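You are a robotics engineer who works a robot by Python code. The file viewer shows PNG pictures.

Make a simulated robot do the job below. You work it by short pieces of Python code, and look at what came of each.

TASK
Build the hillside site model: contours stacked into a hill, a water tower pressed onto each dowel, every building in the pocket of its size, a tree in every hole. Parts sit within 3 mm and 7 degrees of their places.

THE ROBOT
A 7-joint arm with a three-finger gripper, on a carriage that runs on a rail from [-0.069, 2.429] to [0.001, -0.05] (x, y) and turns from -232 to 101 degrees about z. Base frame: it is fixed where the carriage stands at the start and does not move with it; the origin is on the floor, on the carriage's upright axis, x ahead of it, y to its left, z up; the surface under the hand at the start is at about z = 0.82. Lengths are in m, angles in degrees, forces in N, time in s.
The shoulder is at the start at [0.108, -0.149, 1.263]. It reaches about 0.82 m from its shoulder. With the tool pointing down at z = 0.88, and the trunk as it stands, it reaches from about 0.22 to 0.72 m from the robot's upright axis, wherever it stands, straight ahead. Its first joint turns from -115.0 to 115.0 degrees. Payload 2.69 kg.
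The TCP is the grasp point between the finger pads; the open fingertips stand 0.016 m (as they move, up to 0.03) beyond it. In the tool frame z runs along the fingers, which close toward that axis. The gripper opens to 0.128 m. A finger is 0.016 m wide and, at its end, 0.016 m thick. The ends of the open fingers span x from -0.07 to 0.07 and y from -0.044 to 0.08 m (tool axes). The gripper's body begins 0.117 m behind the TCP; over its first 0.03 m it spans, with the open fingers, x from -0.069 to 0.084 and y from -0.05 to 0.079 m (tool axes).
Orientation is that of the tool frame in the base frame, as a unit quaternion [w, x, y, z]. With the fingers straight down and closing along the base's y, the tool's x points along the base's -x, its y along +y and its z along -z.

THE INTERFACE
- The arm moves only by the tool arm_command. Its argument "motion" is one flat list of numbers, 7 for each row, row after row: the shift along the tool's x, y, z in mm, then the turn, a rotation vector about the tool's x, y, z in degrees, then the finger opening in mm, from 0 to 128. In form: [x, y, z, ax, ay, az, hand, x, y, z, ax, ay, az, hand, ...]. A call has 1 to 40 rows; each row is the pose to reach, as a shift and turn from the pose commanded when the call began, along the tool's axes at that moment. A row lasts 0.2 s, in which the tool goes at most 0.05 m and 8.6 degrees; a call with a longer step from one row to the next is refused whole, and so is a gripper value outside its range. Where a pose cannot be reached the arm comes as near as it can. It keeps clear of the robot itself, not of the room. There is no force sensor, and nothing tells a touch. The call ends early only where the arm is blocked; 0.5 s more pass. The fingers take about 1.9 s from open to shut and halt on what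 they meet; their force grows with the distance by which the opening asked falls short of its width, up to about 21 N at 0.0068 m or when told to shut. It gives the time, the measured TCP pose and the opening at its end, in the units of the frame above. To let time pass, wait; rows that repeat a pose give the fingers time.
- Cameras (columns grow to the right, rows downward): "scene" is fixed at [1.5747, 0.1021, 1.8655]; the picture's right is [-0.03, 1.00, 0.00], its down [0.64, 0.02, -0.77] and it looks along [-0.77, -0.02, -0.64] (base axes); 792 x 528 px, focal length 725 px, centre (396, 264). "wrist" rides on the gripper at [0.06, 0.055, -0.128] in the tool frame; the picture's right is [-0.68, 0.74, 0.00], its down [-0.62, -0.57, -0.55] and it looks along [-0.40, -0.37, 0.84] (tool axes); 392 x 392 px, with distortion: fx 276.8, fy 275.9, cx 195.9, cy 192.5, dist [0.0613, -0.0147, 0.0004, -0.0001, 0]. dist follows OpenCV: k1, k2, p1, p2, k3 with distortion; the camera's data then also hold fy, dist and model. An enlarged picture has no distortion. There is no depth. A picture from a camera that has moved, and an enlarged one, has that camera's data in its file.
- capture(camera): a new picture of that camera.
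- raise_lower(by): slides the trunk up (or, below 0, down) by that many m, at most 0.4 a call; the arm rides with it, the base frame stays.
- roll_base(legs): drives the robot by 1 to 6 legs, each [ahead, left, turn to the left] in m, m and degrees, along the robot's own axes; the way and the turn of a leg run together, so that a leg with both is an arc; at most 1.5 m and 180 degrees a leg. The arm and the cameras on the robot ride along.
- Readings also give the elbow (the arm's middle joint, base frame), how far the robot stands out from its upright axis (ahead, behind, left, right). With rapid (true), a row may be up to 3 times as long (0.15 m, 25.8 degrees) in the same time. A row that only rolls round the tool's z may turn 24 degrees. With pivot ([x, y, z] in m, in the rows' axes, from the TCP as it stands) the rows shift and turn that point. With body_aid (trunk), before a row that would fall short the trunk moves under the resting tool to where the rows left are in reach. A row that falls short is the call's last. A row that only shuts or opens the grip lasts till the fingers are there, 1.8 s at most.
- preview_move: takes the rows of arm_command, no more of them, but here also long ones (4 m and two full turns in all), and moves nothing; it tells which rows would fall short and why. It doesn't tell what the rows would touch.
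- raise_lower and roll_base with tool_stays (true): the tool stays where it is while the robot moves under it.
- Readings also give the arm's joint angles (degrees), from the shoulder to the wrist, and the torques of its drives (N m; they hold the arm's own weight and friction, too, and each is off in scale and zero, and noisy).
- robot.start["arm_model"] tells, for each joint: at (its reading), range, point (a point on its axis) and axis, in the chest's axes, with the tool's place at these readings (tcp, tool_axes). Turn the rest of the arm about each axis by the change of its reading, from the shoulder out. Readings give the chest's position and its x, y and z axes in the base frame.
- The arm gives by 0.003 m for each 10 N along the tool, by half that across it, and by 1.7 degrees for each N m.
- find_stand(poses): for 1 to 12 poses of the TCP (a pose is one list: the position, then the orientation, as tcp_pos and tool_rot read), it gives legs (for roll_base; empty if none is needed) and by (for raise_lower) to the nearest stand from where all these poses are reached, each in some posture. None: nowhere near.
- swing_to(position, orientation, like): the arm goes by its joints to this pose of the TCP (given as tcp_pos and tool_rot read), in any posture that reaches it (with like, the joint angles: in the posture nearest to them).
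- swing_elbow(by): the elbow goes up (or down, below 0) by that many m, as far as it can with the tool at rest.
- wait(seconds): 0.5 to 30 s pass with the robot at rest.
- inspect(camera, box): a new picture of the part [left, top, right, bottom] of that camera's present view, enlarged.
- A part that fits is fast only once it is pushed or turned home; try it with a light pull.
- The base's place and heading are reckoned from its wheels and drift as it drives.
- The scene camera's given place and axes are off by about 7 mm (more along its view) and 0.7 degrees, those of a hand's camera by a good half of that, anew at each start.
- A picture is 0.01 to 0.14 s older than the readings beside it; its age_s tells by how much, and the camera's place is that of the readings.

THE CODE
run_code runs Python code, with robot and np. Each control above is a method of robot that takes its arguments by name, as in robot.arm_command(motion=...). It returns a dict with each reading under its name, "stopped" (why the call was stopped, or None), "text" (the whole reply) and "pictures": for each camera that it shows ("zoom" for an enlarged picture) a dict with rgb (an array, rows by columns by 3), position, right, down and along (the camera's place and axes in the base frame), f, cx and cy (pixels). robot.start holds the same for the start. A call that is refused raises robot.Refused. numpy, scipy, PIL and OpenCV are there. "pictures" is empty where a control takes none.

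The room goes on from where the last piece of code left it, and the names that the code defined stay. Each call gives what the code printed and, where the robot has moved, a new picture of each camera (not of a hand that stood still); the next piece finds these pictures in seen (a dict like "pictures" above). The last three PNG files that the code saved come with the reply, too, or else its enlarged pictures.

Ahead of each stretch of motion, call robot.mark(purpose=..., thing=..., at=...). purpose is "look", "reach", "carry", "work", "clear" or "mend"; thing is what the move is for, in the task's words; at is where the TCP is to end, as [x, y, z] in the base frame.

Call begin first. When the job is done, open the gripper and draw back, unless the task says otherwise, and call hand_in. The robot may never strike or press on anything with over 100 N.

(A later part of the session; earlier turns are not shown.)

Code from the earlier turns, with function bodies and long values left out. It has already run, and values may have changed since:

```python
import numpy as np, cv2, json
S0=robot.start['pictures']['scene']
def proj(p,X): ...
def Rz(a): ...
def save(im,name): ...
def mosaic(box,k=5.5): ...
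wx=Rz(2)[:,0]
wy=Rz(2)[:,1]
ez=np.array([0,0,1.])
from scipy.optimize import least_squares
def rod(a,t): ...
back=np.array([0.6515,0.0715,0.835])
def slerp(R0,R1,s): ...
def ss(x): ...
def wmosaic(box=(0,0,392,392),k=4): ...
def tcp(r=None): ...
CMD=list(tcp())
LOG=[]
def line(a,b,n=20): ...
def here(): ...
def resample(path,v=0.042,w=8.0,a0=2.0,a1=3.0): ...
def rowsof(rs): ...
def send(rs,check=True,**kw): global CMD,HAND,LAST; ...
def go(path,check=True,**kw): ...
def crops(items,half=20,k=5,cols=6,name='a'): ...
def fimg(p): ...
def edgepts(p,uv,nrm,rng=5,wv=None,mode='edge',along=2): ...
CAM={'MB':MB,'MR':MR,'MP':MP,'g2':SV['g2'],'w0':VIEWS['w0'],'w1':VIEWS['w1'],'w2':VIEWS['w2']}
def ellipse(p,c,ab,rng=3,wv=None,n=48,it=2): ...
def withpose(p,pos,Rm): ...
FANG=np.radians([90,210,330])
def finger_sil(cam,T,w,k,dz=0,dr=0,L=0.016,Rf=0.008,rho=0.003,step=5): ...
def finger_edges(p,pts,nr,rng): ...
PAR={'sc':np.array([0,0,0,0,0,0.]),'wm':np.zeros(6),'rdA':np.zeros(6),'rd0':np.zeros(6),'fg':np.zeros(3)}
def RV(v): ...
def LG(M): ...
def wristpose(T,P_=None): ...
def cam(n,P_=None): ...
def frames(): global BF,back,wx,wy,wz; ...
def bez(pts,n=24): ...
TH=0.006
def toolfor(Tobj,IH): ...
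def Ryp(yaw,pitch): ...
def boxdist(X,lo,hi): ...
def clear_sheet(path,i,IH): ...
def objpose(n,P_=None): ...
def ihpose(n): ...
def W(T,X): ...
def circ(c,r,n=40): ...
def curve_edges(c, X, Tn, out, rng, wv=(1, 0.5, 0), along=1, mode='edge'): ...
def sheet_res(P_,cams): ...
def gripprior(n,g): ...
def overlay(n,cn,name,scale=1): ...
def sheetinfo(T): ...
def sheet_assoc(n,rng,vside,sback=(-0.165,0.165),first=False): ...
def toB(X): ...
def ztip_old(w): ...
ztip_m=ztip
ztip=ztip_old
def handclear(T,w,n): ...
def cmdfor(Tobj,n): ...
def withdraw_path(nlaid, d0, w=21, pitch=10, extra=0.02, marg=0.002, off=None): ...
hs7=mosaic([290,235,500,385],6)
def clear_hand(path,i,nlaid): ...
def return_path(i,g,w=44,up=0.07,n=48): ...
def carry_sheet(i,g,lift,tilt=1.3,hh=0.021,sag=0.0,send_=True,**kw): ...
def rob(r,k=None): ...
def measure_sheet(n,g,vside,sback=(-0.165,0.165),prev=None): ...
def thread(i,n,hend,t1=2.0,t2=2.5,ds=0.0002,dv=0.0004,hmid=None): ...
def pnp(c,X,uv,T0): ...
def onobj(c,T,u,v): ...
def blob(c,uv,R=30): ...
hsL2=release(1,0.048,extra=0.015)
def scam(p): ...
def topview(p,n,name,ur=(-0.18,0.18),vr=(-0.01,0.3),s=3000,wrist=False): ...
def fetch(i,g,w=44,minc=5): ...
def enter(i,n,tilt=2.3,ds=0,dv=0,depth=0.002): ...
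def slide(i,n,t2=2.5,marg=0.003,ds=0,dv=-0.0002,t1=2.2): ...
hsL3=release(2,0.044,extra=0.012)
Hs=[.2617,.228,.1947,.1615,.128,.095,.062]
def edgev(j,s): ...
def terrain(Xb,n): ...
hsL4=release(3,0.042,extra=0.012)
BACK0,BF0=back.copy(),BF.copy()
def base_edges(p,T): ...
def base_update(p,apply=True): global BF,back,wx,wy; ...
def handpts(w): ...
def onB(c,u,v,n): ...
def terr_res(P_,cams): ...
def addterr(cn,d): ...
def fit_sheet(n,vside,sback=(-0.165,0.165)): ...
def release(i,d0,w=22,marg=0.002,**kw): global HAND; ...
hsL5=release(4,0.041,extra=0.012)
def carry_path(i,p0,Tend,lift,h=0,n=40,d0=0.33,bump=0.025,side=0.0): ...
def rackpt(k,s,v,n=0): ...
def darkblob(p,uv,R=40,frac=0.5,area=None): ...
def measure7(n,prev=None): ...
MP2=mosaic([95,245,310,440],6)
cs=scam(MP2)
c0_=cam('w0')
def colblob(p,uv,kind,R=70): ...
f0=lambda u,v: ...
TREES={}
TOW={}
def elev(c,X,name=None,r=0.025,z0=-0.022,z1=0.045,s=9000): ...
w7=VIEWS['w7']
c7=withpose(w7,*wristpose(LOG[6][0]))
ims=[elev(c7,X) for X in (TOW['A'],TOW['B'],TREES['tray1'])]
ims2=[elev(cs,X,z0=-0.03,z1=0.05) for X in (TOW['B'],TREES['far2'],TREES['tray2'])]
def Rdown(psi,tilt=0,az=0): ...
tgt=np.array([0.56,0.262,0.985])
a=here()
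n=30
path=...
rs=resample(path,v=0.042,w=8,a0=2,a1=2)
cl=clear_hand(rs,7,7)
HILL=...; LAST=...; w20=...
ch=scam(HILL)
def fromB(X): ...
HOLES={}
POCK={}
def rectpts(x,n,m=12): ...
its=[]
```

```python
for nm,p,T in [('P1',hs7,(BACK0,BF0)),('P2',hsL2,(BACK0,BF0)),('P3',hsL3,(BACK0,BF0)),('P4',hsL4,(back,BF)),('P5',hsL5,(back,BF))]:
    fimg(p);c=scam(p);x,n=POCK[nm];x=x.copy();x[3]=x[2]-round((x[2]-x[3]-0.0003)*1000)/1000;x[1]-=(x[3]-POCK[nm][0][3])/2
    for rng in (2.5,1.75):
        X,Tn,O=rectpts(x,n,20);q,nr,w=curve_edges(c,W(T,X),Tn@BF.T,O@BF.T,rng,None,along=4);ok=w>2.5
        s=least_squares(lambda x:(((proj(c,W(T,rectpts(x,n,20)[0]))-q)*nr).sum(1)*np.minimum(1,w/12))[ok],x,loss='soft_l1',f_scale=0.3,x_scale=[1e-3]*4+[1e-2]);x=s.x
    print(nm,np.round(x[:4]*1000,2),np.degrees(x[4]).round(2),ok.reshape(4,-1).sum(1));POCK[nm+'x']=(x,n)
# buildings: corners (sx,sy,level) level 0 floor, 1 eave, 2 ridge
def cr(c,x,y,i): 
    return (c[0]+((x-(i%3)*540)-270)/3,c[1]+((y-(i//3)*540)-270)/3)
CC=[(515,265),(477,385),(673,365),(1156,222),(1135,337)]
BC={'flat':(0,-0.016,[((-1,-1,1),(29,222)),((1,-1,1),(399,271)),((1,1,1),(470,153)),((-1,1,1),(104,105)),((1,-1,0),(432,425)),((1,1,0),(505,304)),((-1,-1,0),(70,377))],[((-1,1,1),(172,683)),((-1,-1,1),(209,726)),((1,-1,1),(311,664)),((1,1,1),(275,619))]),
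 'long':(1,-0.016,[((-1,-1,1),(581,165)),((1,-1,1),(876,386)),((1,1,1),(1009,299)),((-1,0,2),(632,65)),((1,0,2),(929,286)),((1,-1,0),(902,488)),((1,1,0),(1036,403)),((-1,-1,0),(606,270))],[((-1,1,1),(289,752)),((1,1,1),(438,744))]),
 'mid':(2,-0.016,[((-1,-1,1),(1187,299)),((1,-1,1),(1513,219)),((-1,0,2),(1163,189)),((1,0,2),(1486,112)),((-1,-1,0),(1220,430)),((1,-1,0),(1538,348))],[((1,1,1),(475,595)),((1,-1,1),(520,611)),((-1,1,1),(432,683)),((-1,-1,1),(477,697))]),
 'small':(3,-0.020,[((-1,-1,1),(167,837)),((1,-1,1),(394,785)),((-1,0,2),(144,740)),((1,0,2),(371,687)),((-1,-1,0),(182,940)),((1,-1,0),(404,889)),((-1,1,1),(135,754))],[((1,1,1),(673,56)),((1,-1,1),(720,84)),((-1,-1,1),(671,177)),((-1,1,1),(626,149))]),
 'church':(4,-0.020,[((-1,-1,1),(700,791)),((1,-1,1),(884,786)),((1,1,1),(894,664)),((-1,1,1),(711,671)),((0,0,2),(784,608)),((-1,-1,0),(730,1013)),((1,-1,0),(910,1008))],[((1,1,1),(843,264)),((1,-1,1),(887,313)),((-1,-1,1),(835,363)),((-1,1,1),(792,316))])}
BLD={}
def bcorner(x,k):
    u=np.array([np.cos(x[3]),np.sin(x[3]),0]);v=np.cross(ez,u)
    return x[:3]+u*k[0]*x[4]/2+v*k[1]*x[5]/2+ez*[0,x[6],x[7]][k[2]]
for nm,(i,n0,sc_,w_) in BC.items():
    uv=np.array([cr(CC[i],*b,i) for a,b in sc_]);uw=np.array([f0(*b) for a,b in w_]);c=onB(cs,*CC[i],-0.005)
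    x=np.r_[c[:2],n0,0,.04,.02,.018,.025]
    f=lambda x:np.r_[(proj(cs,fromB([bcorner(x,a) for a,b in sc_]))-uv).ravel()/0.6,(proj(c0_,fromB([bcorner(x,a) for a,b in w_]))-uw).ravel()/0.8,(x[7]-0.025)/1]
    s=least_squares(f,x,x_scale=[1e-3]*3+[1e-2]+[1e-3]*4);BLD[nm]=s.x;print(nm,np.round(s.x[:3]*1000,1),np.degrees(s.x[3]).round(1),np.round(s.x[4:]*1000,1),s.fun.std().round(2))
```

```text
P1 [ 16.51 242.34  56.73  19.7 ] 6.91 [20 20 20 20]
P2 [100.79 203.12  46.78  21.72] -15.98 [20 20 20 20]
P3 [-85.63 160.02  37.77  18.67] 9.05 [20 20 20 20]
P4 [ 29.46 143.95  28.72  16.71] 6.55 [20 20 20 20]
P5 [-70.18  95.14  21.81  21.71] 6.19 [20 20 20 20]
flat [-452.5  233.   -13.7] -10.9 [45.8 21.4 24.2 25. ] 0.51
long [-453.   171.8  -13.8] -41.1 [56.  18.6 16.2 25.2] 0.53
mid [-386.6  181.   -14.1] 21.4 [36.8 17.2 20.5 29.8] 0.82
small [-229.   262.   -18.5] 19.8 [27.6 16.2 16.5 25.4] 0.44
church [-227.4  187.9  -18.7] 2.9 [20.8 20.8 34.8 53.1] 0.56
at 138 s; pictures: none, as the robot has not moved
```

```python
from scipy.spatial import ConvexHull
for k in ('P1','P2','P3','P4','P5'):POCK[k]=POCK.pop(k+'x')
class Piece:
    def __init__(s,V,tag=''):
        s.V=np.array(V,float);s.eq=np.unique(np.round(ConvexHull(s.V).equations,7),axis=0);s.tag=tag
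def rev(prof,tag='',n=36):
    return Piece(np.vstack([circ((0,0,z),max(r,1e-5),n) for r,z in prof]),tag)
def boxp(L,Wd,z0,z1,tag='',ch=0):
    V=[[a*L/2,b*Wd/2,z] for a in(-1,1) for b in(-1,1) for z in(z0+ch,z1)]
    if ch:V+=[[a*(L/2-ch),b*(Wd/2-ch),z0] for a in(-1,1) for b in(-1,1)]
    return Piece(V,tag)
mm=lambda L:[(r/1000,z/1000) for r,z in L]
TOWER=[rev(mm([(8.3,0),(8.5,0.3),(8.5,23)]),'stem'),rev(mm([(8.5,23),(12,25),(12,35.7)]),'tank'),rev(mm([(12.6,35.7),(0.6,44.2)]),'roof')]
TREE=[rev(mm([(3.3,0),(4.35,1.0),(4.35,6.5),(2.6,9.5)]),'foot'),rev(mm([(2.6,9.5),(2.6,15.5)]),'neck'),rev(mm([(5,15.5),(10.5,19),(11.9,23),(11.9,33),(8.8,40),(3,46)]),'crown')]
def house(L,Wd,h,hr,kind):
    L,Wd,h,hr=[x/1000 for x in (L,Wd,h,hr)];ps=[boxp(L,Wd,0,h,'wall',0.0013)];E=[[a*L/2,b*Wd/2,h] for a in(-1,1) for b in(-1,1)]
    if kind=='g':ps.append(Piece(E+[[-L/2,0,hr],[L/2,0,hr]],'roof'))
    if kind=='p':ps.append(Piece(E+[[0,0,hr]],'roof'))
    if kind=='f':ps.append(boxp(L*0.64,Wd*0.5,h,hr,'block'))
    return ps
DIM={'flat':(46,21,26,29,'f'),'long':(56,19,18,27,'g'),'mid':(37,18,22,31,'g'),'small':(28,16,18,27,'g'),'church':(21,21,36,54.4,'p')}
MODEL={k:house(*v) for k,v in DIM.items()};MODEL.update(tower=TOWER,tree=TREE)
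def cyl(a,b,r,n=12):
    a,b=np.array(a),np.array(b);d=(b-a)/np.linalg.norm(b-a);u=np.cross(d,[0.3,0.5,0.81]);u/=np.linalg.norm(u);v=np.cross(d,u);t=np.linspace(0,2*np.pi,n,endpoint=False);ring=r*(np.outer(np.cos(t),u)+np.outer(np.sin(t),v))
    return Piece(np.vstack([a+ring,b+ring]),'hand')
def handpieces(w,m=0.0008):
    zt=ztip_m(w);r=w/2+0.008;out=[]
    for a in FANG:
        u=np.array([np.cos(a),np.sin(a),0]);tg=np.cross(ez,u)
        out.append(cyl(r*u+(zt+m*0.5)*ez,r*u+(zt-0.082)*ez,0.0083+m))
        out.append(cyl((r+0.0077)*u+(zt-0.03)*ez,(r+0.0077)*u+(zt-0.082)*ez,0.006+m))
        for z,hw,rr in ((0.040,0.009,0.0074),(0.0825,0.01,0.008)):
            c=(r+0.0077)*u+(zt-z)*ez;out.append(cyl(c-(hw+m)*tg,c+(hw+m)*tg,rr+m))
        out.append(cyl((r+0.0077)*u+(zt-0.0825)*ez,0.038*u-0.12*ez,0.009+m))
    out.append(cyl([0,0,-0.117],[0,0,-0.3],0.05))
    return out
def blocked(C,X,groups,skip=None):
    b=np.zeros(len(X),bool)
    for T,ps in groups:
        c=(C-T[0])@T[1];x=(X-T[0])@T[1];d=x-c;L=np.linalg.norm(d,axis=1)
        for p in ps:
            if p is skip:continue
            n0=p.eq[:,:3]@c+p.eq[:,3];nd=d@p.eq[:,:3].T
            with np.errstate(divide='ignore',invalid='ignore'): t=-n0/nd
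            te=np.where(nd<0,t,-np.inf).max(1);tx=np.where(nd>0,t,np.inf).min(1)
            b|=(np.maximum(te,0)+0.0002/L<np.minimum(tx,1-0.0003/L))
    return b
def sil(c,T,p,step=5):
    uv=proj(c,W(T,p.V));h=cv2.convexHull(uv.astype(np.float32),returnPoints=False).ravel();cen=uv.mean(0);X=[];N=[];acc=step/2
    for i,j in zip(h,np.roll(h,-1)):
        d=uv[j]-uv[i];l=np.linalg.norm(d)
        if l<1e-6:continue
        n=np.array([d[1],-d[0]])/l
        if n@(uv[i]-cen)<0:n=-n
        while acc<l:X.append(p.V[i]+(p.V[j]-p.V[i])*acc/l);N.append(n);acc+=step
        acc-=l
    return np.array(X),np.array(N)
def inimg(c,uv,m=20):
    Hh,Ww=c['rgb'].shape[:2];return (uv[:,0]>m)&(uv[:,1]>m)&(uv[:,0]<Ww-m)&(uv[:,1]<Hh-m)
def obj_edges(c,T,ps,occ,rng,step=5,tags=None,wmin=4):
    out=[]
    for p in ps:
        if tags and p.tag not in tags:continue
        X,N=sil(c,T,p,step)
        if not len(X):continue
        Xw=W(T,X);uv=proj(c,Xw);ok=inimg(c,uv)&~blocked(c['position'],Xw,[(T,ps)]+occ,skip=p)
        if ok.sum()==0:continue
        q,w=edgepts(c,uv[ok],N[ok],rng,None,along=1);g=w>wmin
        out.append((X[ok][g],q[g],N[ok][g],np.minimum(1,w[g]/15)))
    return [np.concatenate(x) for x in zip(*out)] if out else None
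RH=0.0047
def terr_samples():
    X=[];Tn=[];O=[];nm=[]
    for k,c in HOLES.items():
        U=circ((0,0),1.0,28);X.append(c+U*RH);Tn.append(np.cross(ez,U));O.append(U);nm+=[k]*28
    for k,(x,n) in POCK.items():
        a,b,c=rectpts(x,n,10);X.append(a);Tn.append(b);O.append(c);nm+=[k]*40
    return np.vstack(X),np.vstack(Tn),np.vstack(O),np.array(nm)
PLACED={}
def hillgroups():
    return [((back,BF),LAYERS)]+[(T,MODEL[m]) for m,T in PLACED.values()]
LAYERS=[]
for j in range(7):
    for sc_,dH,dR in ((0.045,0,0.005),(-0.060,0.016,0.017)):
        Hh=Hs[j]-dH;Rr=Hs[j]-dR;t=np.linspace(0,np.pi,30);P_=np.stack([np.clip(sc_+Rr*np.cos(t),-.17,.17),np.maximum(0,Hh-Rr+Rr*np.sin(t))],1)
        LAYERS.append(Piece([[a,b,z] for a,b in P_ for z in (TH*j+0.0005,TH*(j+1)-0.0003)],'layer'))
def terr_edges(c,occ,rng):
    X,Tn,O,nm=terr_samples();Xw=fromB(X);Ow=O@BF.T;uv=proj(c,Xw);d=Xw-c['position'];d/=np.linalg.norm(d,axis=1)[:,None]
    ok=inimg(c,uv)&((Ow*d).sum(1)>0.12)&(d@c['along']>0.3)&~np.isin(nm,list(PLACED))
    idx=np.where(ok)[0]
    if len(idx)==0:return None
    idx=idx[~blocked(c['position'],Xw[idx],occ+hillgroups())]
    if len(idx)==0:return None
    q,nr,w=curve_edges(c,Xw[idx],Tn[idx]@BF.T,Ow[idx],rng,(1,.5,0),along=1);g=w>6
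    return [Xw[idx][g],q[g],nr[g],np.ones(g.sum()),nm[idx][g]]
def fing_edges(c,T,w,occ,rng):
    out=[];hp=handpieces(w,0.0005)
    for k in range(3):
        pts,nr,X,u,rad=finger_sil(c,T,w,k,ztip_m(w)-ztip(w),0.0002,Rf=0.0079,L=0.024)
        X=X+0.0002*u+(ztip_m(w)-ztip(w))*ez-0.0001*rad
        vis=inimg(c,pts)&~blocked(c['position'],W(T,X),[(T,[p for i,p in enumerate(hp) if i!=5*k])]+occ)
        if vis.sum()==0:continue
        q,ok=finger_edges(c,pts[vis],nr[vis],rng);out.append((X[vis][ok],q[ok],nr[vis][ok],np.ones(ok.sum())))
    return [np.concatenate(x) for x in zip(*out)] if out else None
def dT(T,x): return T[0]+x[:3],RV(x[3:])@T[1]
def mul(A,B_): return A[0]+A[1]@B_[0],A[1]@B_[1]
def inv(A): return -A[1].T@A[0],A[1].T
def eres(c,T,E): 
    X=E[0] if T is None else W(T,E[0]);return ((proj(c,X)-E[1])*E[2]).sum(1)*E[3]
def robk(r,k): return r*np.sqrt(2/(np.sqrt(1+(r/k)**2)+1))
def lsq(f,x):
    s=least_squares(f,x,x_scale=1e-3,diff_step=None,method='trf',max_nfev=60);return s
def scene_around(p,half=(50,60),k=6):
    u,v=proj(scam(S0),p)[0];l=int(max(0,u-half[0]));t=int(max(0,v-half[1]));return mosaic([l,t,int(min(792,l+2*half[0])),int(min(528,t+2*half[1]))],k)
def prep(p): fimg(p);return p
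g20=prep(scene_around(tcp()[0]+[0,0,-0.01]));prep(w20)
Tr=tcp();Tr=(Tr[0]+np.array([-0.001,0.002,0.001]),Tr[1])
pts=[(PAR['Xh1'],ellipse(w20,(509,117),(17,20),3,(1,1,1))[0]),(PAR['Xh3'],ellipse(w20,(512,398),(14,14),3,(1,1,1))[0]),(PAR['Xh4'],ellipse(w20,(627,511),(13,12),3,(1,1,1))[0])]
pts+=[(fromB(bcorner(BLD['church'],k))[0],uv) for k,uv in [((-1,-1,1),(1041,348.5)),((-1,1,1),(1103,300)),((1,-1,1),(1073,394)),((1,1,1),(1135.5,348))]]
pts+=[(fromB([-0.17,0,0.030])[0],(722,775))][:0]
PX=np.array([a for a,b in pts]);PU=np.array([b for a,b in pts])
FEg=None
def f(x):
    T=dT(Tr,x);r=[((proj(withpose(w20,*wristpose(T)),PX)-PU)/1.5).ravel(),x/np.array([.006,.006,.001,.002,.002,.008])]
    if FEg is not None:r.append(robk(eres(scam(g20),T,FEg),0.7)/2)
    return np.concatenate(r)
x=lsq(f,np.zeros(6)).x;print(x*1000,f(x)[:14].round(1))
for rng in (8,3):
    FEg=fing_edges(scam(g20),dT(Tr,x),LAST['gripper_width'],[],rng);x=lsq(f,x).x;print(x*1000,f(x)[:14].round(1),len(FEg[0]),eres(scam(g20),dT(Tr,x),FEg).std())
T20=dT(Tr,x);print(T20, 'prev cmd',CMD, np.degrees(LG(T20[1]@CMD[1].T)))
```

```text
[-2.4397 -0.2969 -0.4194 -0.0021  0.1071 -0.7191] [ 0.2  0.1  0.1 -0.2  0.1 -0.2 -0.9  0.3  0.2 -0.5  0.1  0.4  0.3 -0.1]
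[-2.3073 -0.2995 -0.5941  0.3261  0.7023 -0.3084] [ 0.2 -0.1  0.1 -0.2  0.1 -0.1 -0.8  0.3  0.4 -0.5  0.2  0.4  0.4 -0. ] 77 1.8333366659437615
[-2.301  -0.3193 -0.5903  0.4102  0.7351 -0.3272] [ 0.2 -0.   0.1 -0.2  0.1 -0.1 -0.8  0.3  0.4 -0.5  0.2  0.4  0.4 -0. ] 74 0.3728542077027421
(array([ 0.5736, -0.2497,  0.9829]), array([[ 0.0223, -0.9997,  0.0035],
       [-0.9998, -0.0223, -0.001 ],
       [ 0.001 , -0.0035, -1.    ]])) prev cmd [array([0.56 , 0.262, 0.985]), array([[ 0.027 , -0.9996,  0.0009],
       [-0.9996, -0.027 ,  0.0026],
       [-0.0026, -0.0009, -1.    ]])] [-0.202  -0.1514 -0.2714]
at 138 s; pictures: 759_zoom.png, 760_zoom.png
```

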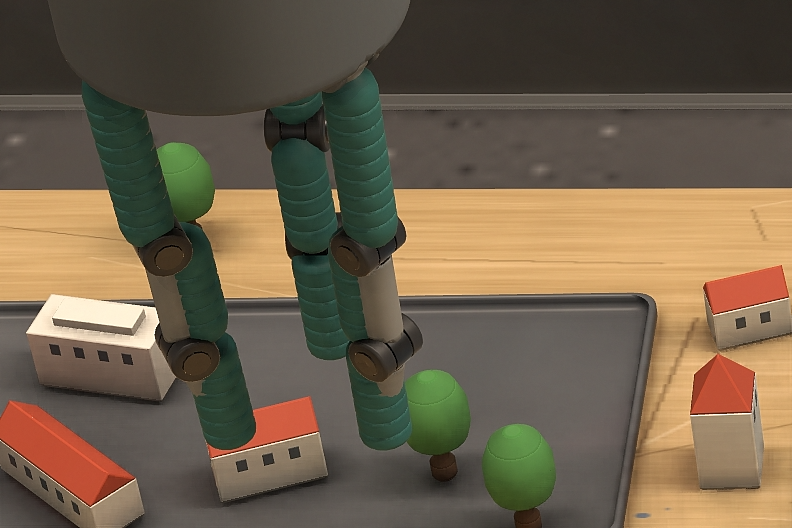

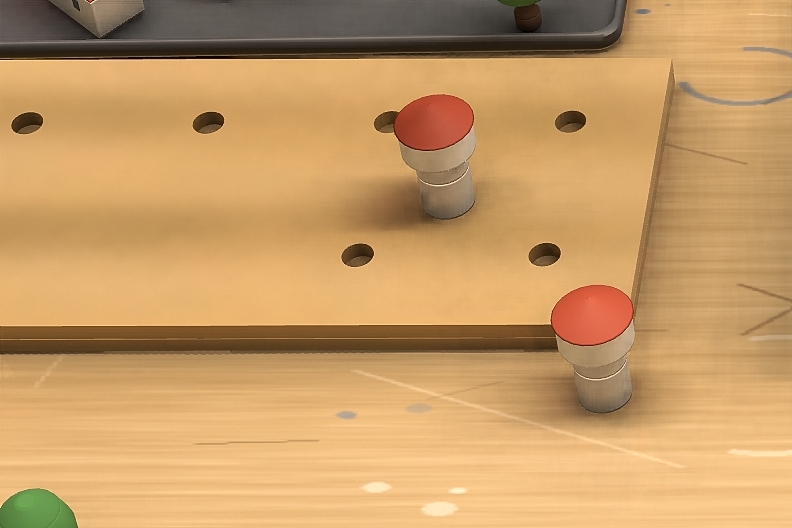

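```python
CMD=[T20[0].copy(),rod(wz,np.radians(-0.25))@CMD[1]]
cs=scam(prep(MP2));cw20=withpose(w20,*wristpose(T20));prep(CAM['w0']);c0_=cam('w0')
ITEM={}
def upright(s,v,n,a=0): return fromB([s,v,n])[0],BF@Rz(np.degrees(a))
for k in 'AB': b=toB(TOW[k])[0];ITEM['tower'+k]=('tower',upright(b[0],b[1],b[2]-0.0358))
for k,X in TREES.items(): b=toB(X)[0];ITEM[k]=('tree',upright(b[0],b[1],b[2]-0.0295))
for k,x in BLD.items(): ITEM[k]=(k,upright(x[0],x[1],x[2]+x[6]-DIM[k][2]/1000,x[3]))
def others(nm): return [(T,MODEL[m]) for k,(m,T) in ITEM.items() if k!=nm]
def fit_static(nm,views,rngs=(3,2,2),free=(0,1,2),show=None):
    m,T0=ITEM[nm];free=list(free)+([5] if m not in('tree','tower') else []);x=np.zeros(len(free))
    def Tx(x):
        y=np.zeros(6);y[free]=x;return T0[0]+BF@y[:3],RV(BF@y[3:])@T0[1]
    for rng in rngs:
        Es=[(c,obj_edges(c,Tx(x),MODEL[m],others(nm)+occ,rng,step=3)) for c,occ in views];Es=[(c,E) for c,E in Es if E is not None and len(E[0])]
        x=lsq(lambda x:np.concatenate([robk(eres(c,Tx(x),E),0.7) for c,E in Es]+[x/0.02]),x).x
    T=Tx(x);ITEM[nm]=(m,T);Rr=BF.T@T[1]
    print(nm,np.round(toB(T[0])[0]*1000,1),'yaw',np.degrees(np.arctan2(Rr[1,0],Rr[0,0])).round(1),'d',np.round(x*1000,1),[(len(E[0]),round(float(np.median(np.abs(eres(c,T,E)))),2)) for c,E in Es])
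    return Es
def draw(c,T,ps,occ=(),half=60,k=3,E=None):
    cen=proj(c,W(T,np.vstack([p.V for p in ps]).mean(0)))[0]
    M=np.array([[k,0,half*k-k*(cen[0]-0.5)-0.5],[0,k,half*k-k*(cen[1]-0.5)-0.5]],float);im=cv2.warpAffine(c['rgb'],M,(int(2*half*k),int(2*half*k)),flags=cv2.INTER_CUBIC)
    for p in ps:
        X,N=sil(c,T,p,9/k)
        if not len(X):continue
        Xw=W(T,X);ok=~blocked(c['position'],Xw,[(T,ps)]+list(occ),skip=p)
        for uv in (proj(c,Xw[ok])-cen)*k+half*k:cv2.circle(im,(int(uv[0]),int(uv[1])),1,(0,255,255),-1)
    return im
views=[(cs,[]),(c0_,[]),(cw20,[(T20,handpieces(0.0391))])]
ims=[]
for nm in ITEM:
    fit_static(nm,views)
ims=[draw(cs,ITEM[n][1],MODEL[ITEM[n][0]],others(n),half=80,k=2.5) for n in ('towerA','far2','flat','long','mid','small','church','tray2')]
save(np.vstack([np.hstack(ims[:4]),np.hstack(ims[4:])]),'a')
ims=[draw(cw20,ITEM[n][1],MODEL[ITEM[n][0]],others(n),half=80,k=2.5) for n in ('towerA','far1','church','tray1')];save(np.hstack(ims),'b')
```

```text
towerA [-304.8   63.5   -7.6] yaw 0.0 d [-0.  -0.2  0.3] [(165, 0.53), (82, 0.27), (121, 0.39)]
towerB [-245.9   -8.5  -19.6] yaw 0.0 d [-0.1 -0.2  0.4] [(166, 0.48), (82, 0.18), (57, 0.34)]
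edge [-441.   310.8  -19.2] yaw 0.0 d [-0.  -0.1  0.3] [(109, 0.28), (54, 0.41)]
tray1 [-326.1  181.4  -15.5] yaw 0.0 d [-0.1 -0.1  0.7] [(111, 0.31), (51, 0.12), (110, 0.16)]
tray2 [-292.8  153.7  -15.4] yaw 0.0 d [ 0.  -0.3  0.8] [(111, 0.37), (53, 0.25), (96, 0.2)]
right [-541.3   55.   -19.2] yaw 0.0 d [0.  0.1 0.6] [(120, 0.33), (49, 0.2)]
far1 [-399.7  -90.   -19.2] yaw 0.0 d [-0.1  0.   1. ] [(127, 0.48), (53, 0.19), (103, 0.33)]
far2 [-315.3 -118.1  -19.5] yaw 0.0 d [-0.1  0.1  0.8] [(124, 0.42), (55, 0.18)]
flat [-452.6  233.2  -15.6] yaw -11.0 d [-0.2  0.2 -0.  -1.2] [(193, 0.13), (120, 0.3)]
long [-453.1  172.1  -15.5] yaw -41.2 d [-0.1  0.3  0.1 -1.9] [(247, 0.28), (144, 0.24)]
mid [-386.6  181.4  -15.6] yaw 20.8 d [ -0.    0.4   0.1 -10.2] [(178, 0.18), (113, 0.18)]
small [-229.   261.7  -19.9] yaw 19.8 d [ 0.  -0.3  0.1  0.3] [(134, 0.29), (119, 0.22)]
church [-227.4  187.8  -19.9] yaw 3.0 d [-0.  -0.   0.   1.5] [(170, 0.15), (121, 0.12), (195, 0.21)]
at 138 s; pictures: a.png, b.png
```

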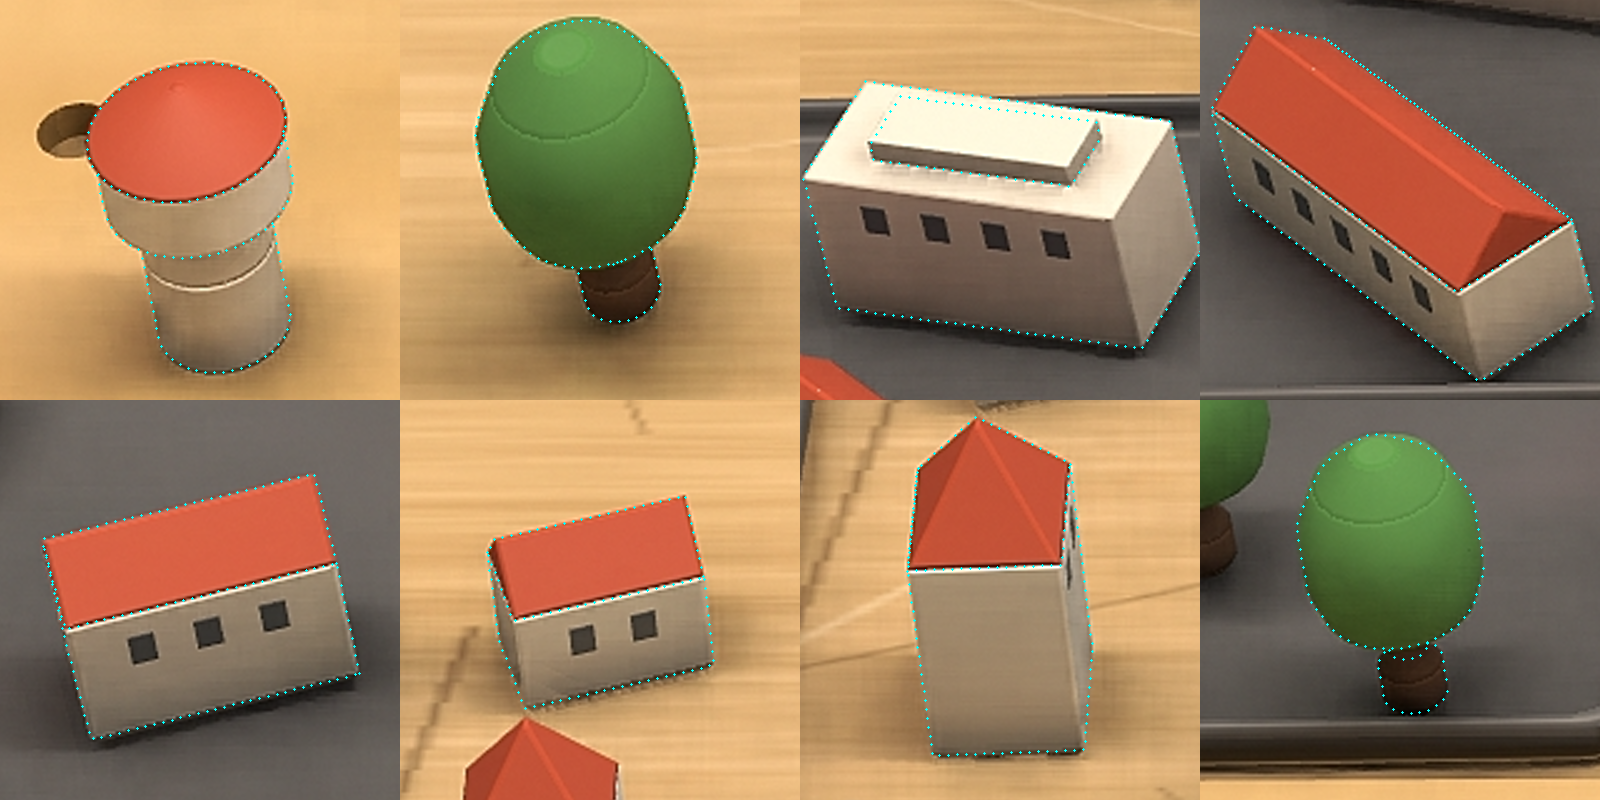

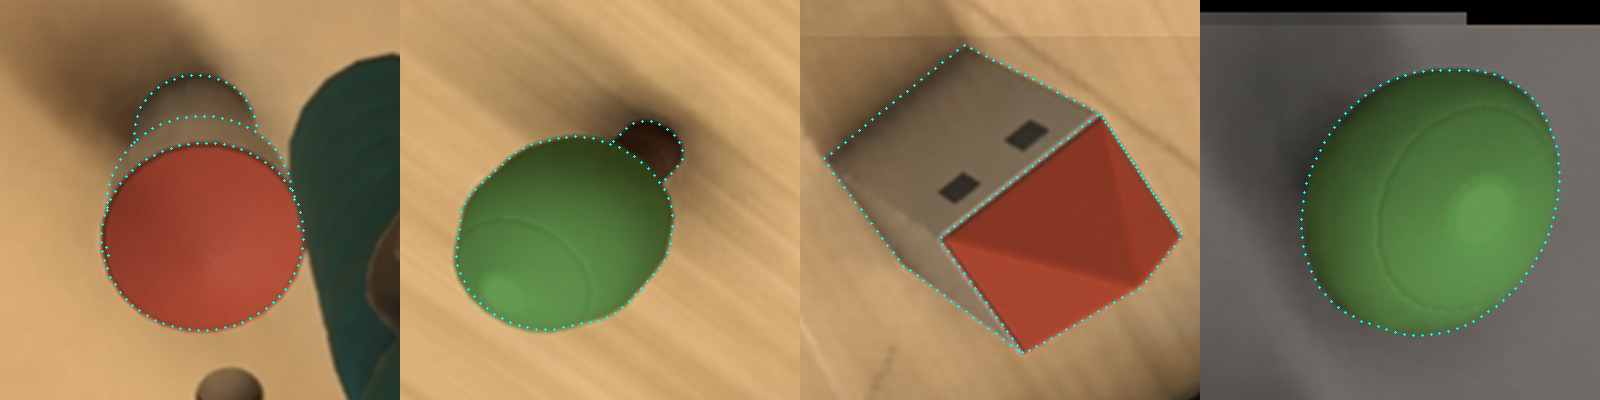

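```python
HELD=None;LOOKS=[]
def look(target=None,held=None,show='a',wk=4,ihs=(0.0012,0.04),rngs=(9,5,3,2),wbox=(0,0,392,392),reuse=None):
    # held: (name, in-hand pose guess)
    w=LAST['gripper_width'];C=(CMD[0].copy(),CMD[1].copy())
    if reuse: sv,wv=reuse['sv'],reuse['wv']
    else: sv=prep(scene_around(C[0]+C[1][:,2]*0.035,(46,44)));wv=prep(wmosaic(wbox,wk))
    c=scam(sv);hp=handpieces(w);x=np.zeros(12)
    if LOOKS and np.linalg.norm(LOOKS[-1]['cmd'][0]-C[0])<0.06: x[:6]=LOOKS[-1]['x'][:6]
    stat=[(k,m,T) for k,(m,T) in ITEM.items() if not held or k!=held[0]];sg=[(T,MODEL[m]) for k,m,T in stat]
    pl=[(k,m,T) for k,(m,T) in PLACED.items()]
    near=[(k,m,T) for k,m,T in stat+pl if np.linalg.norm(T[0]-C[0])<0.2]
    ps=MODEL[ITEM[held[0]][0]] if held else None;rnd=held and ITEM[held[0]][0] in('tree','tower')
    sig=np.r_[[.001]*3,[.004]*3,[ihs[0]]*3,ihs[1],ihs[1],0.002 if rnd else ihs[1]]
    def poses(x):
        T=dT(C,x[:6]);IH=None
        if held:
            cen=W(held[1],[0,0,0.025])[0];Rr=RV(x[9:])@held[1][1];IH=(cen+x[6:9]-Rr@np.array([0,0,0.025]),Rr)
        return T,IH
    for it,rng in enumerate(rngs):
        T,IH=poses(x);cw=withpose(wv,*wristpose(T));To=mul(T,IH) if held else None
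        og=[(To,ps)] if held else [];ng=[(Tk,MODEL[m]) for k,m,Tk in near];E=[]
        e=fing_edges(c,T,w,og+ng,rng*0.7+0.7);E.append(('fing','s','tool',e,2.0))
        e=terr_edges(cw,[(T,hp)]+og+sg,rng*1.3+1);E.append(('terr','w',None,e,3.0))
        for k,m,Tk in near:
            e=obj_edges(cw,Tk,MODEL[m],[(T,hp)]+og+[(T2,MODEL[m2]) for k2,m2,T2 in near if k2!=k]+[((back,BF),LAYERS)],rng+1,step=7,tags=('roof','crown','wall') )
            if e is not None:E.append((k,'w',None,[W(Tk,e[0])]+e[1:],5.0))
        if held:
            if it>0: E.append(('held_s','s','obj',obj_edges(c,To,ps,[(T,hp)]+ng+[((back,BF),LAYERS)],rng*0.7+0.7,step=3),2.0))
            E.append(('held_w','w','obj',obj_edges(cw,To,ps,[(T,hp)]+[((back,BF),LAYERS)],rng+1,step=5),3.0))
        E=[e for e in E if e[3] is not None and len(e[3][0])]
        kk=max(0.7,rng/3)
        def parts(x):
            T,IH=poses(x);cw=withpose(wv,*wristpose(T));To=mul(T,IH) if held else None
            return [eres(c if v=='s' else cw,{'tool':T,'obj':To,None:None}[fr],e) for nm,v,fr,e,s in E]
        s=lsq(lambda x:np.concatenate([robk(r,kk)/e[4] for r,e in zip(parts(x),E)]+[x/sig]),x);x=s.x
    T,IH=poses(x);sd=np.sqrt(np.diag(np.linalg.inv(s.jac.T@s.jac)))
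    print('tool off mm',np.round(x[:3]*1000,2),'deg',np.round(np.degrees(x[3:6]),2),'sd',np.round(sd[:3]*1000,2),'|',[(e[0],len(r),round(float(np.median(np.abs(r))),2)) for r,e in zip(parts(x),E)])
    L=dict(cmd=C,T=T,IH=IH,x=x,sv=sv,wv=wv,w=w,E=E);cw=withpose(wv,*wristpose(T))
    if held:
        To=mul(T,IH);L['To']=To;Rr=BF.T@To[1]
        print('in hand d mm',np.round(x[6:9]*1000,2),'deg',np.round(np.degrees(x[9:]),2),'sd',np.round(sd[6:9]*1000,2),np.round(np.degrees(sd[9:]),2))
        print('part at',np.round(toB(To[0])[0]*1000,2),'lean s,v',np.round(np.degrees(Rr[:2,2]),2),'yaw',np.round(np.degrees(np.arctan2(Rr[1,0],Rr[0,0])),2))
    if target:
        To=ITEM[target][1];ps=MODEL[ITEM[target][0]];print('target in tool mm',np.round(W(inv(T),To[0]+To[1][:,2]*0.028)[0]*1000,2))
    if show and (held or target):
        save(np.hstack([draw(c,To,ps,[(T,hp)],half=130,k=2.5),draw(cw,To,ps,[(T,hp)],half=int(65*wk),k=5/wk)]),show)
    if reuse: LOOKS[-1]=L
    else: LOOKS.append(L)
    return L
def grasp_pose(nm,psi,tipz,w,tilt=0,az=0,zc=0.028,off=(0,0)):
    T=ITEM[nm][1];Rm=Rdown(psi,tilt,az);c=T[0]+wz*zc
    return c-Rm[:,2]*(ztip_m(w)-(zc-tipz))+Rm[:,0]*off[0]+Rm[:,1]*off[1],Rm
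def arc(a,b,h,n=36,wend=None,k0=0.0,k1=0.0,r0=0.0,r1=1.0):
    # flowing path from a to b that leaves and arrives vertically, cruising at height h (world z)
    wend=a[2] if wend is None else wend
    up0=a[0]+wz*(h-a[0][2]);up1=b[0]+wz*(h-b[0][2]);out=[]
    for k,p in enumerate(bez([a[0],up0,up0,up1,up1,b[0]],n)):
        s=(k+1)/n;out.append((p,slerp(a[1],b[1],ss((s-r0)/(r1-r0))),a[2]+(wend-a[2])*ss((s-0.15)/0.5)))
    return out
Tg=grasp_pose('towerA',180,0.023,0.025);print(Tg[0])
a=here();top=Tg[0]+wz*0.03
path=[(p,slerp(a[1],Tg[1],min(1,(k+1)/16)),40) for k,p in enumerate(bez([a[0],top+wz*0.035,top]))];l=line(path[-1],(*Tg,40),8)
robot.mark(purpose='reach',thing='first water tower',at=Tg[0].tolist())
go(path+l,v=[0.028]*len(path)+[0.018]*8,a0=1.5,a1=2)
L=look(target='towerA')
```

```text
[ 0.5848 -0.223   0.8855]
7 rows
t 139.7 stopped None tcp [ 0.5878 -0.2253  0.8849] err mm [ 3.  -2.3 -0.6] rot err [-0.23 -0.19 -0.26] w 0.0397 
 q [55.9, -48.1, 53.8, 81.5, -13.8, 51.7, -112.4] tau [0.59, -0.44, -16.11, -5.14, -0.04, 0.04, -0.09] chest z 1.1649
tool off mm [ 0.78 -1.24 -0.31] deg [-0.08 -0.02 -0.2 ] sd [0.19 0.14 0.25] | [('fing', 42, 0.73), ('towerA', 7, 0.99), ('towerB', 35, 1.2), ('tray2', 94, 1.07), ('far2', 38, 0.74), ('church', 1, 1.69)]
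target in tool mm [-1.29  0.76 25.04]
at 140 s; pictures: scene, wrist, a.png
```

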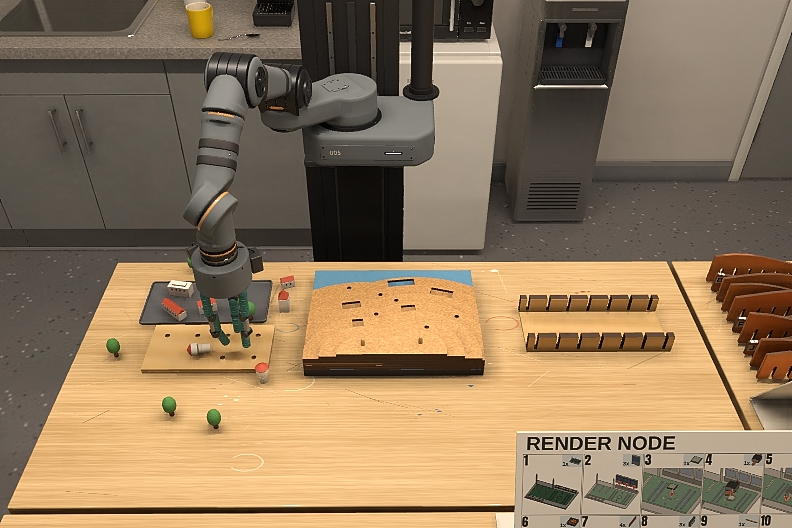

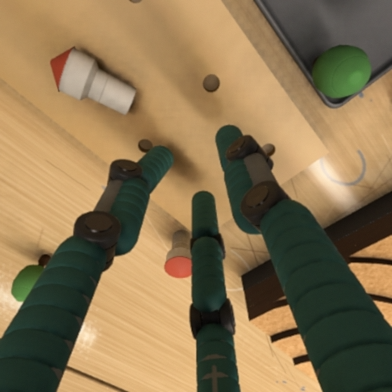

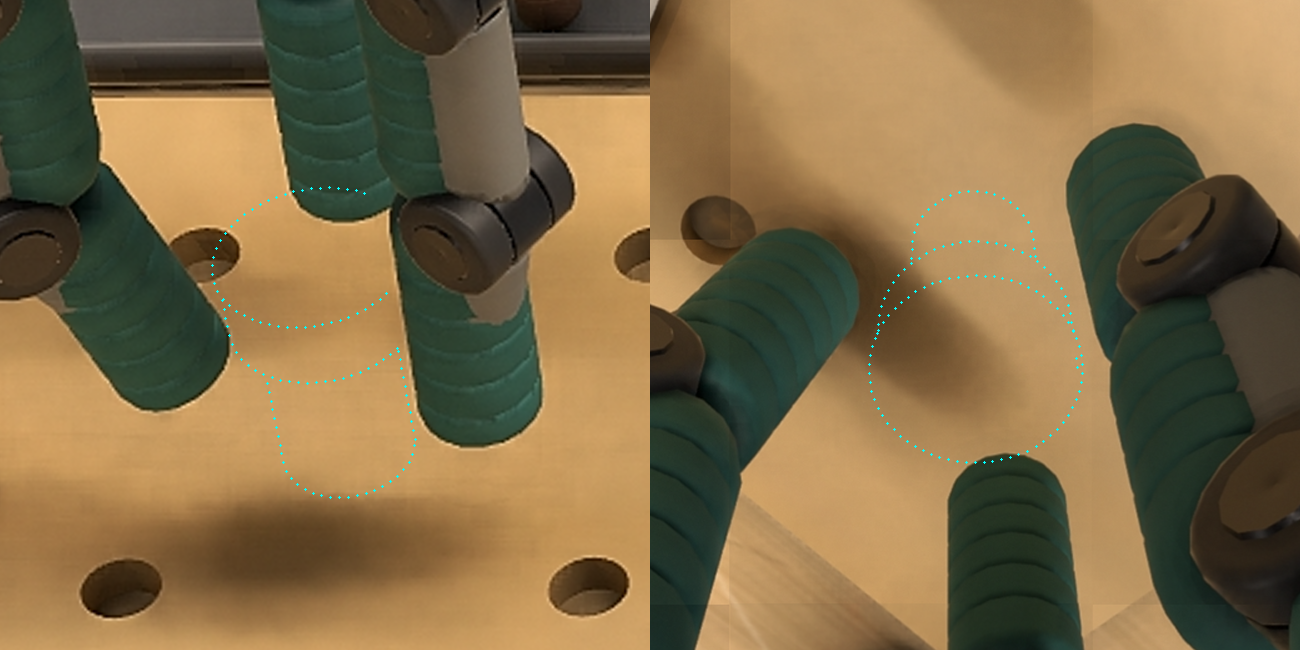

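```python
r=robot.capture(camera='scene');print(r['text'])
p=mosaic([150,270,290,385],6);save(p['rgb'],'a');wv=wmosaic((0,0,392,392),3);save(wv['rgb'],'b')
rs=resample(path+l,v=[0.028]*len(path)+[0.018]*8,a0=1.5,a1=2) if False else None
```

```text
taken
at 140 s; pictures: a.png, b.png
```

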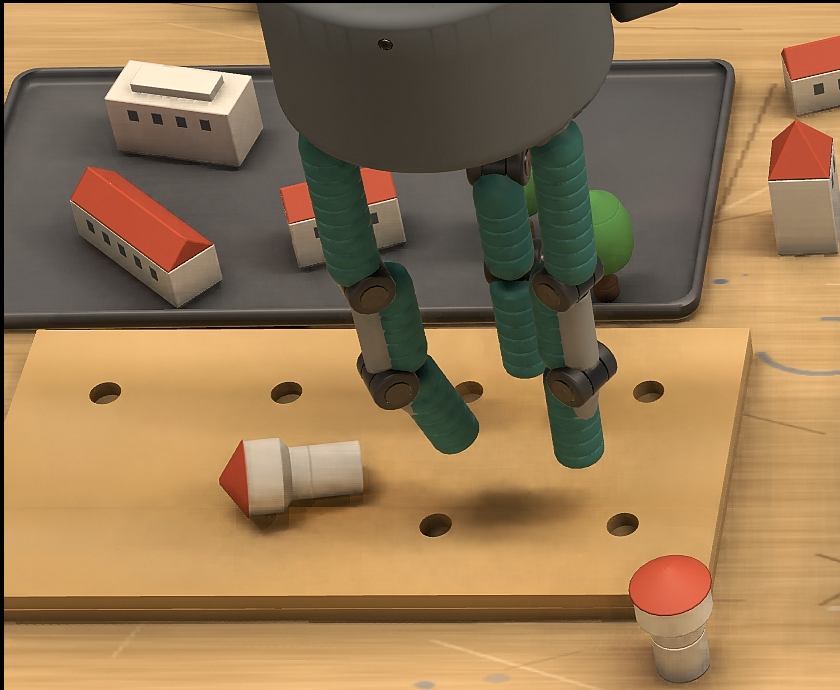

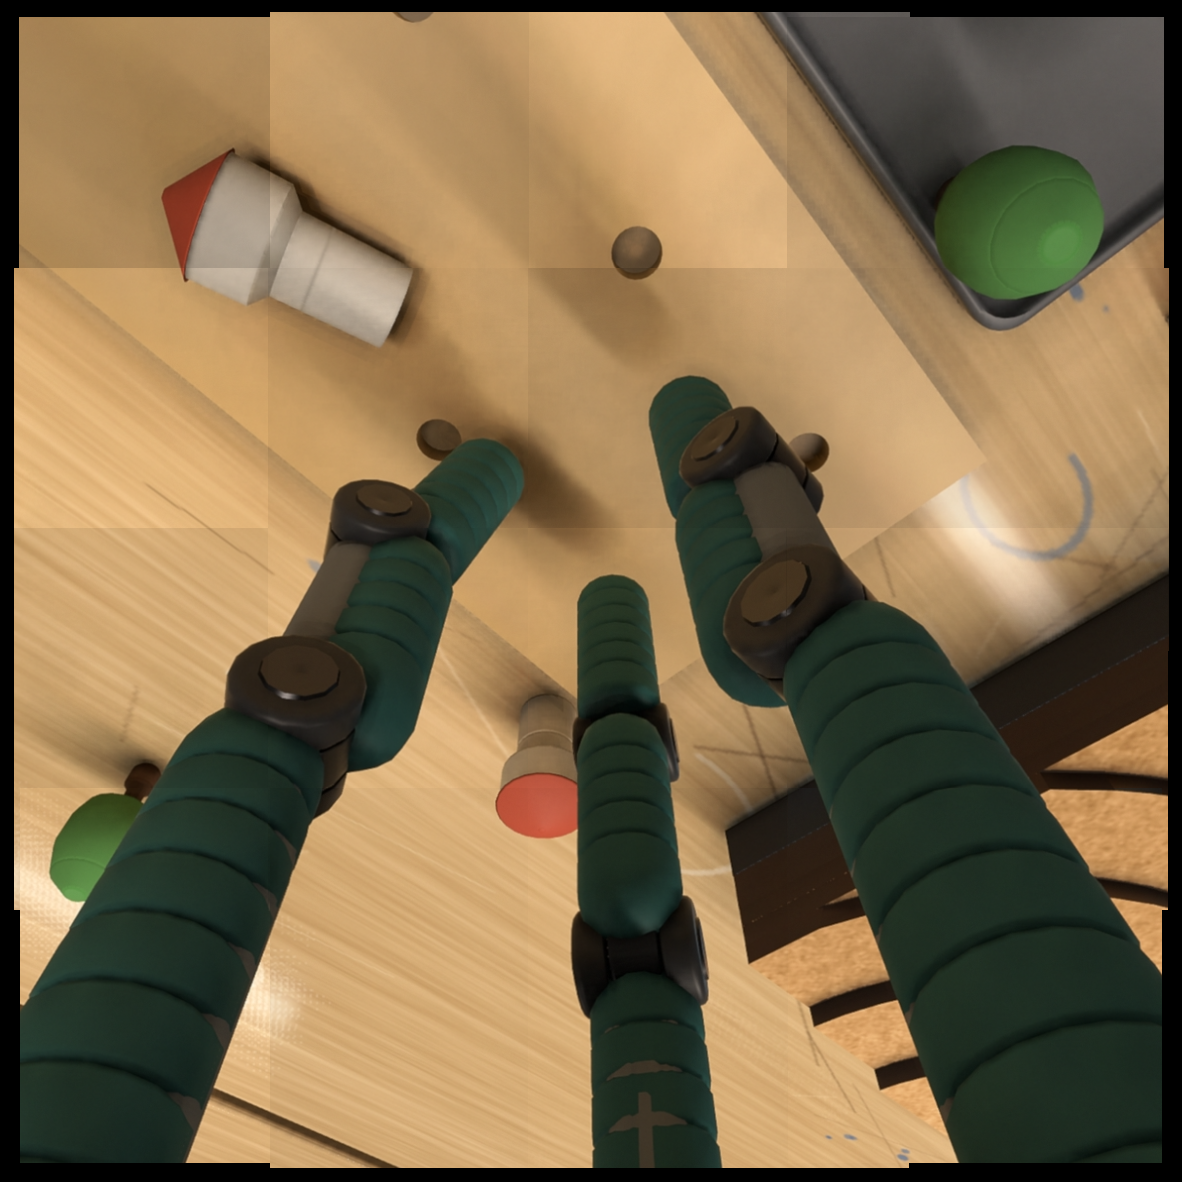

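```python
sv_=(CMD[0].copy(),CMD[1].copy());CMD=[a[0].copy(),a[1].copy()]
rs=resample(path+l,v=[0.028]*len(path)+[0.018]*8,a0=1.5,a1=2);print(np.round(np.array(rowsof(rs)).reshape(-1,7),1))
CMD=list(sv_)
for p_,R_,h in rs:print((p_-Tg[0])*1000,h)
print(len(path),len(l),type(l),LAST['text'])
```

```text
[[ -4.5  -2.    5.9  -0.    0.   -0.   40. ]
 [-15.3  -6.9  23.5  -0.    0.   -0.1  40. ]
 [-23.4 -10.5  44.9  -0.    0.   -0.3  40. ]
 [-26.2 -11.7  67.7  -0.    0.   -0.3  40. ]
 [-26.2 -11.7  82.6  -0.    0.   -0.3  40. ]
 [-26.2 -11.7  93.8  -0.    0.   -0.3  40. ]
 [-26.2 -11.7  97.5  -0.    0.   -0.3  40. ]]
[ -9.2901 -22.0918  91.529 ] 40.0
[ -4.6744 -11.1297  73.9518] 40.0
[-1.237  -2.9618 52.5919] 40.0
[-0.0261 -0.0768 29.8039] 40.0
[-0.0131 -0.0384 14.9019] 40.0
[-0.0033 -0.0096  3.7255] 40.0
[0. 0. 0.] 40.0
24 8 <class 'list'> time_s: 139.7
tcp_pos: [0.5878, -0.2253, 0.8849]
tool_rot: [-0.001, 0.715, -0.699, 0.002]
gripper_width: 0.0397
joint angles: [55.9, -48.1, 53.8, 81.5, -13.8, 51.7, -112.4]
joint torques: [0.59, -0.44, -16.11, -5.14, -0.04, 0.04, -0.09]
elbow: [0.4004, -0.1988, 1.3072]
joints allow a turn about the tool's z of: [290.0, -60.0]
trunk travel left (down, up): [-0.782, 0.208]
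robot x, y, heading: [0.003, -0.034, 0.1]
stands out: [0.638, 0.218, 2.68, 0.275]
chest position: [0.0005, -0.0371, 1.1649]
chest axes: [[1.0, 0.0039, 0.0004], [-0.0039, 1.0, 0.0], [-0.0004, 0.0, 1.0]]
at 140 s; pictures: none, as the robot has not moved
```

```python
LOOKS.clear()
Tg=grasp_pose('towerB',180,0.023,0.025);Th=(Tg[0]+wz*0.033,Tg[1])
path=arc(here(),Th,0.94,wend=54)
rs=resample(path,v=0.025,a0=2,a1=3)
for p_,R_,h in rs:print(np.round((p_-Tg[0])*1000,1),round(h))
robot.mark(purpose='reach',thing='second water tower',at=Tg[0].tolist())
send(rs)
ITEM_A=ITEM.pop('towerA')
L=look(target='towerB')
```

```text
[-70.4 -60.9  17.5] 40
[-69.8 -60.3  34.8] 40
[-62.  -53.7  54.6] 42
[-45.8 -39.7  62.3] 48
[-28.4 -24.7  63.6] 53
[-11.2  -9.8  60.4] 54
[-1.  -0.9 48.2] 54
[-0.  -0.1 36.8] 54
[-0.  -0.1 33. ] 54
t 142.1 stopped None tcp [ 0.66   -0.1628  0.906 ] err mm [ 4.8 -0.6 -0.7] rot err [-0.15  0.05 -0.1 ] w 0.0538 
 q [40.3, -37.1, 58.9, 64.0, -18.3, 67.0, -112.9] tau [0.83, -1.21, -17.43, -5.18, -0.07, -0.12, -0.04] chest z 1.1651
tool off mm [ 1.28  1.02 -0.5 ] deg [ 0.05  0.   -0.05] sd [0.2  0.11 0.2 ] | [('fing', 97, 0.21), ('towerB', 64, 0.91), ('far2', 59, 0.65)]
target in tool mm [ 1.03  1.3  57.85]
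at 142 s; pictures: scene, wrist, a.png
```

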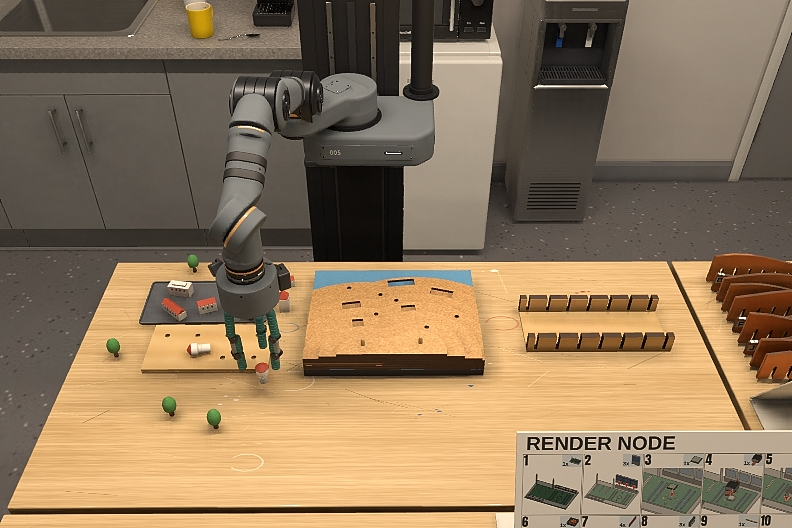

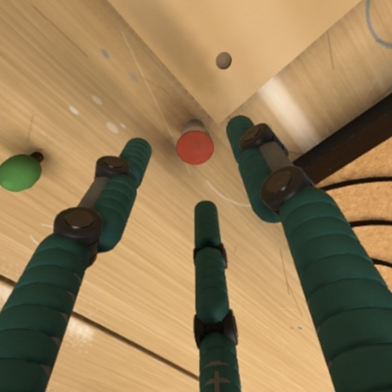

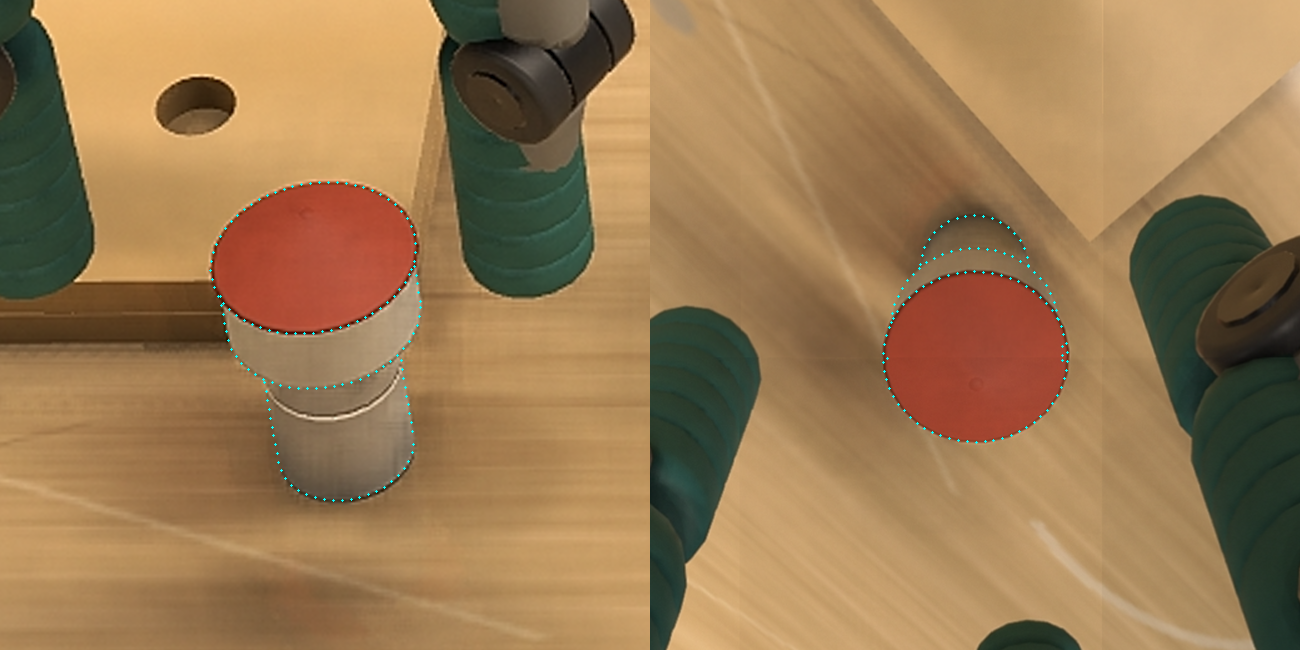

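```python
def cmd_true(Tt,L=None):
    # command that puts the tool at the true pose Tt, given the offset seen in the last look
    L=L or LOOKS[-1];C=L['cmd'];T=L['T']
    return Tt[0]-(T[0]-C[0]),(C[1]@T[1].T)@Tt[1]
def descend(Tc,w=None,v=0.008,first=0.25):
    a=here();w=a[2] if w is None else w;d=Tc[0]-a[0];ax=Tc[1][:,2] if abs(Tc[1][:,2]@wz)>0.5 else -wz;al=ax*(d@ax);lat=d-al
    path=[(a[0]+al*s+lat*ss(s/first if first else 1),slerp(a[1],Tc[1],ss(s/first)),a[2]+(w-a[2])*s) for s in np.linspace(0,1,25)[1:]]
    return go(path,v=v,a0=1,a1=1.5)
descend(cmd_true(Tg))
L=look(target='towerB')
```

```text
6 rows
t 143.6 stopped None tcp [ 0.6583 -0.1663  0.8724] err mm [ 4.3 -3.1 -1.8] rot err [-0.1   0.05 -0.15] w 0.0538 
 q [41.0, -37.7, 62.6, 64.6, -16.6, 61.9, -111.4] tau [0.02, -0.72, -17.42, -5.31, -0.05, -0.13, -0.08] chest z 1.1651
tool off mm [ 0.12 -1.05 -0.72] deg [-0.    0.05 -0.15] sd [0.15 0.1  0.16] | [('fing', 95, 0.19), ('towerB', 71, 1.11), ('far2', 35, 0.31)]
target in tool mm [-2.06 -1.24 25.13]
at 144 s; pictures: scene, wrist, a.png
```

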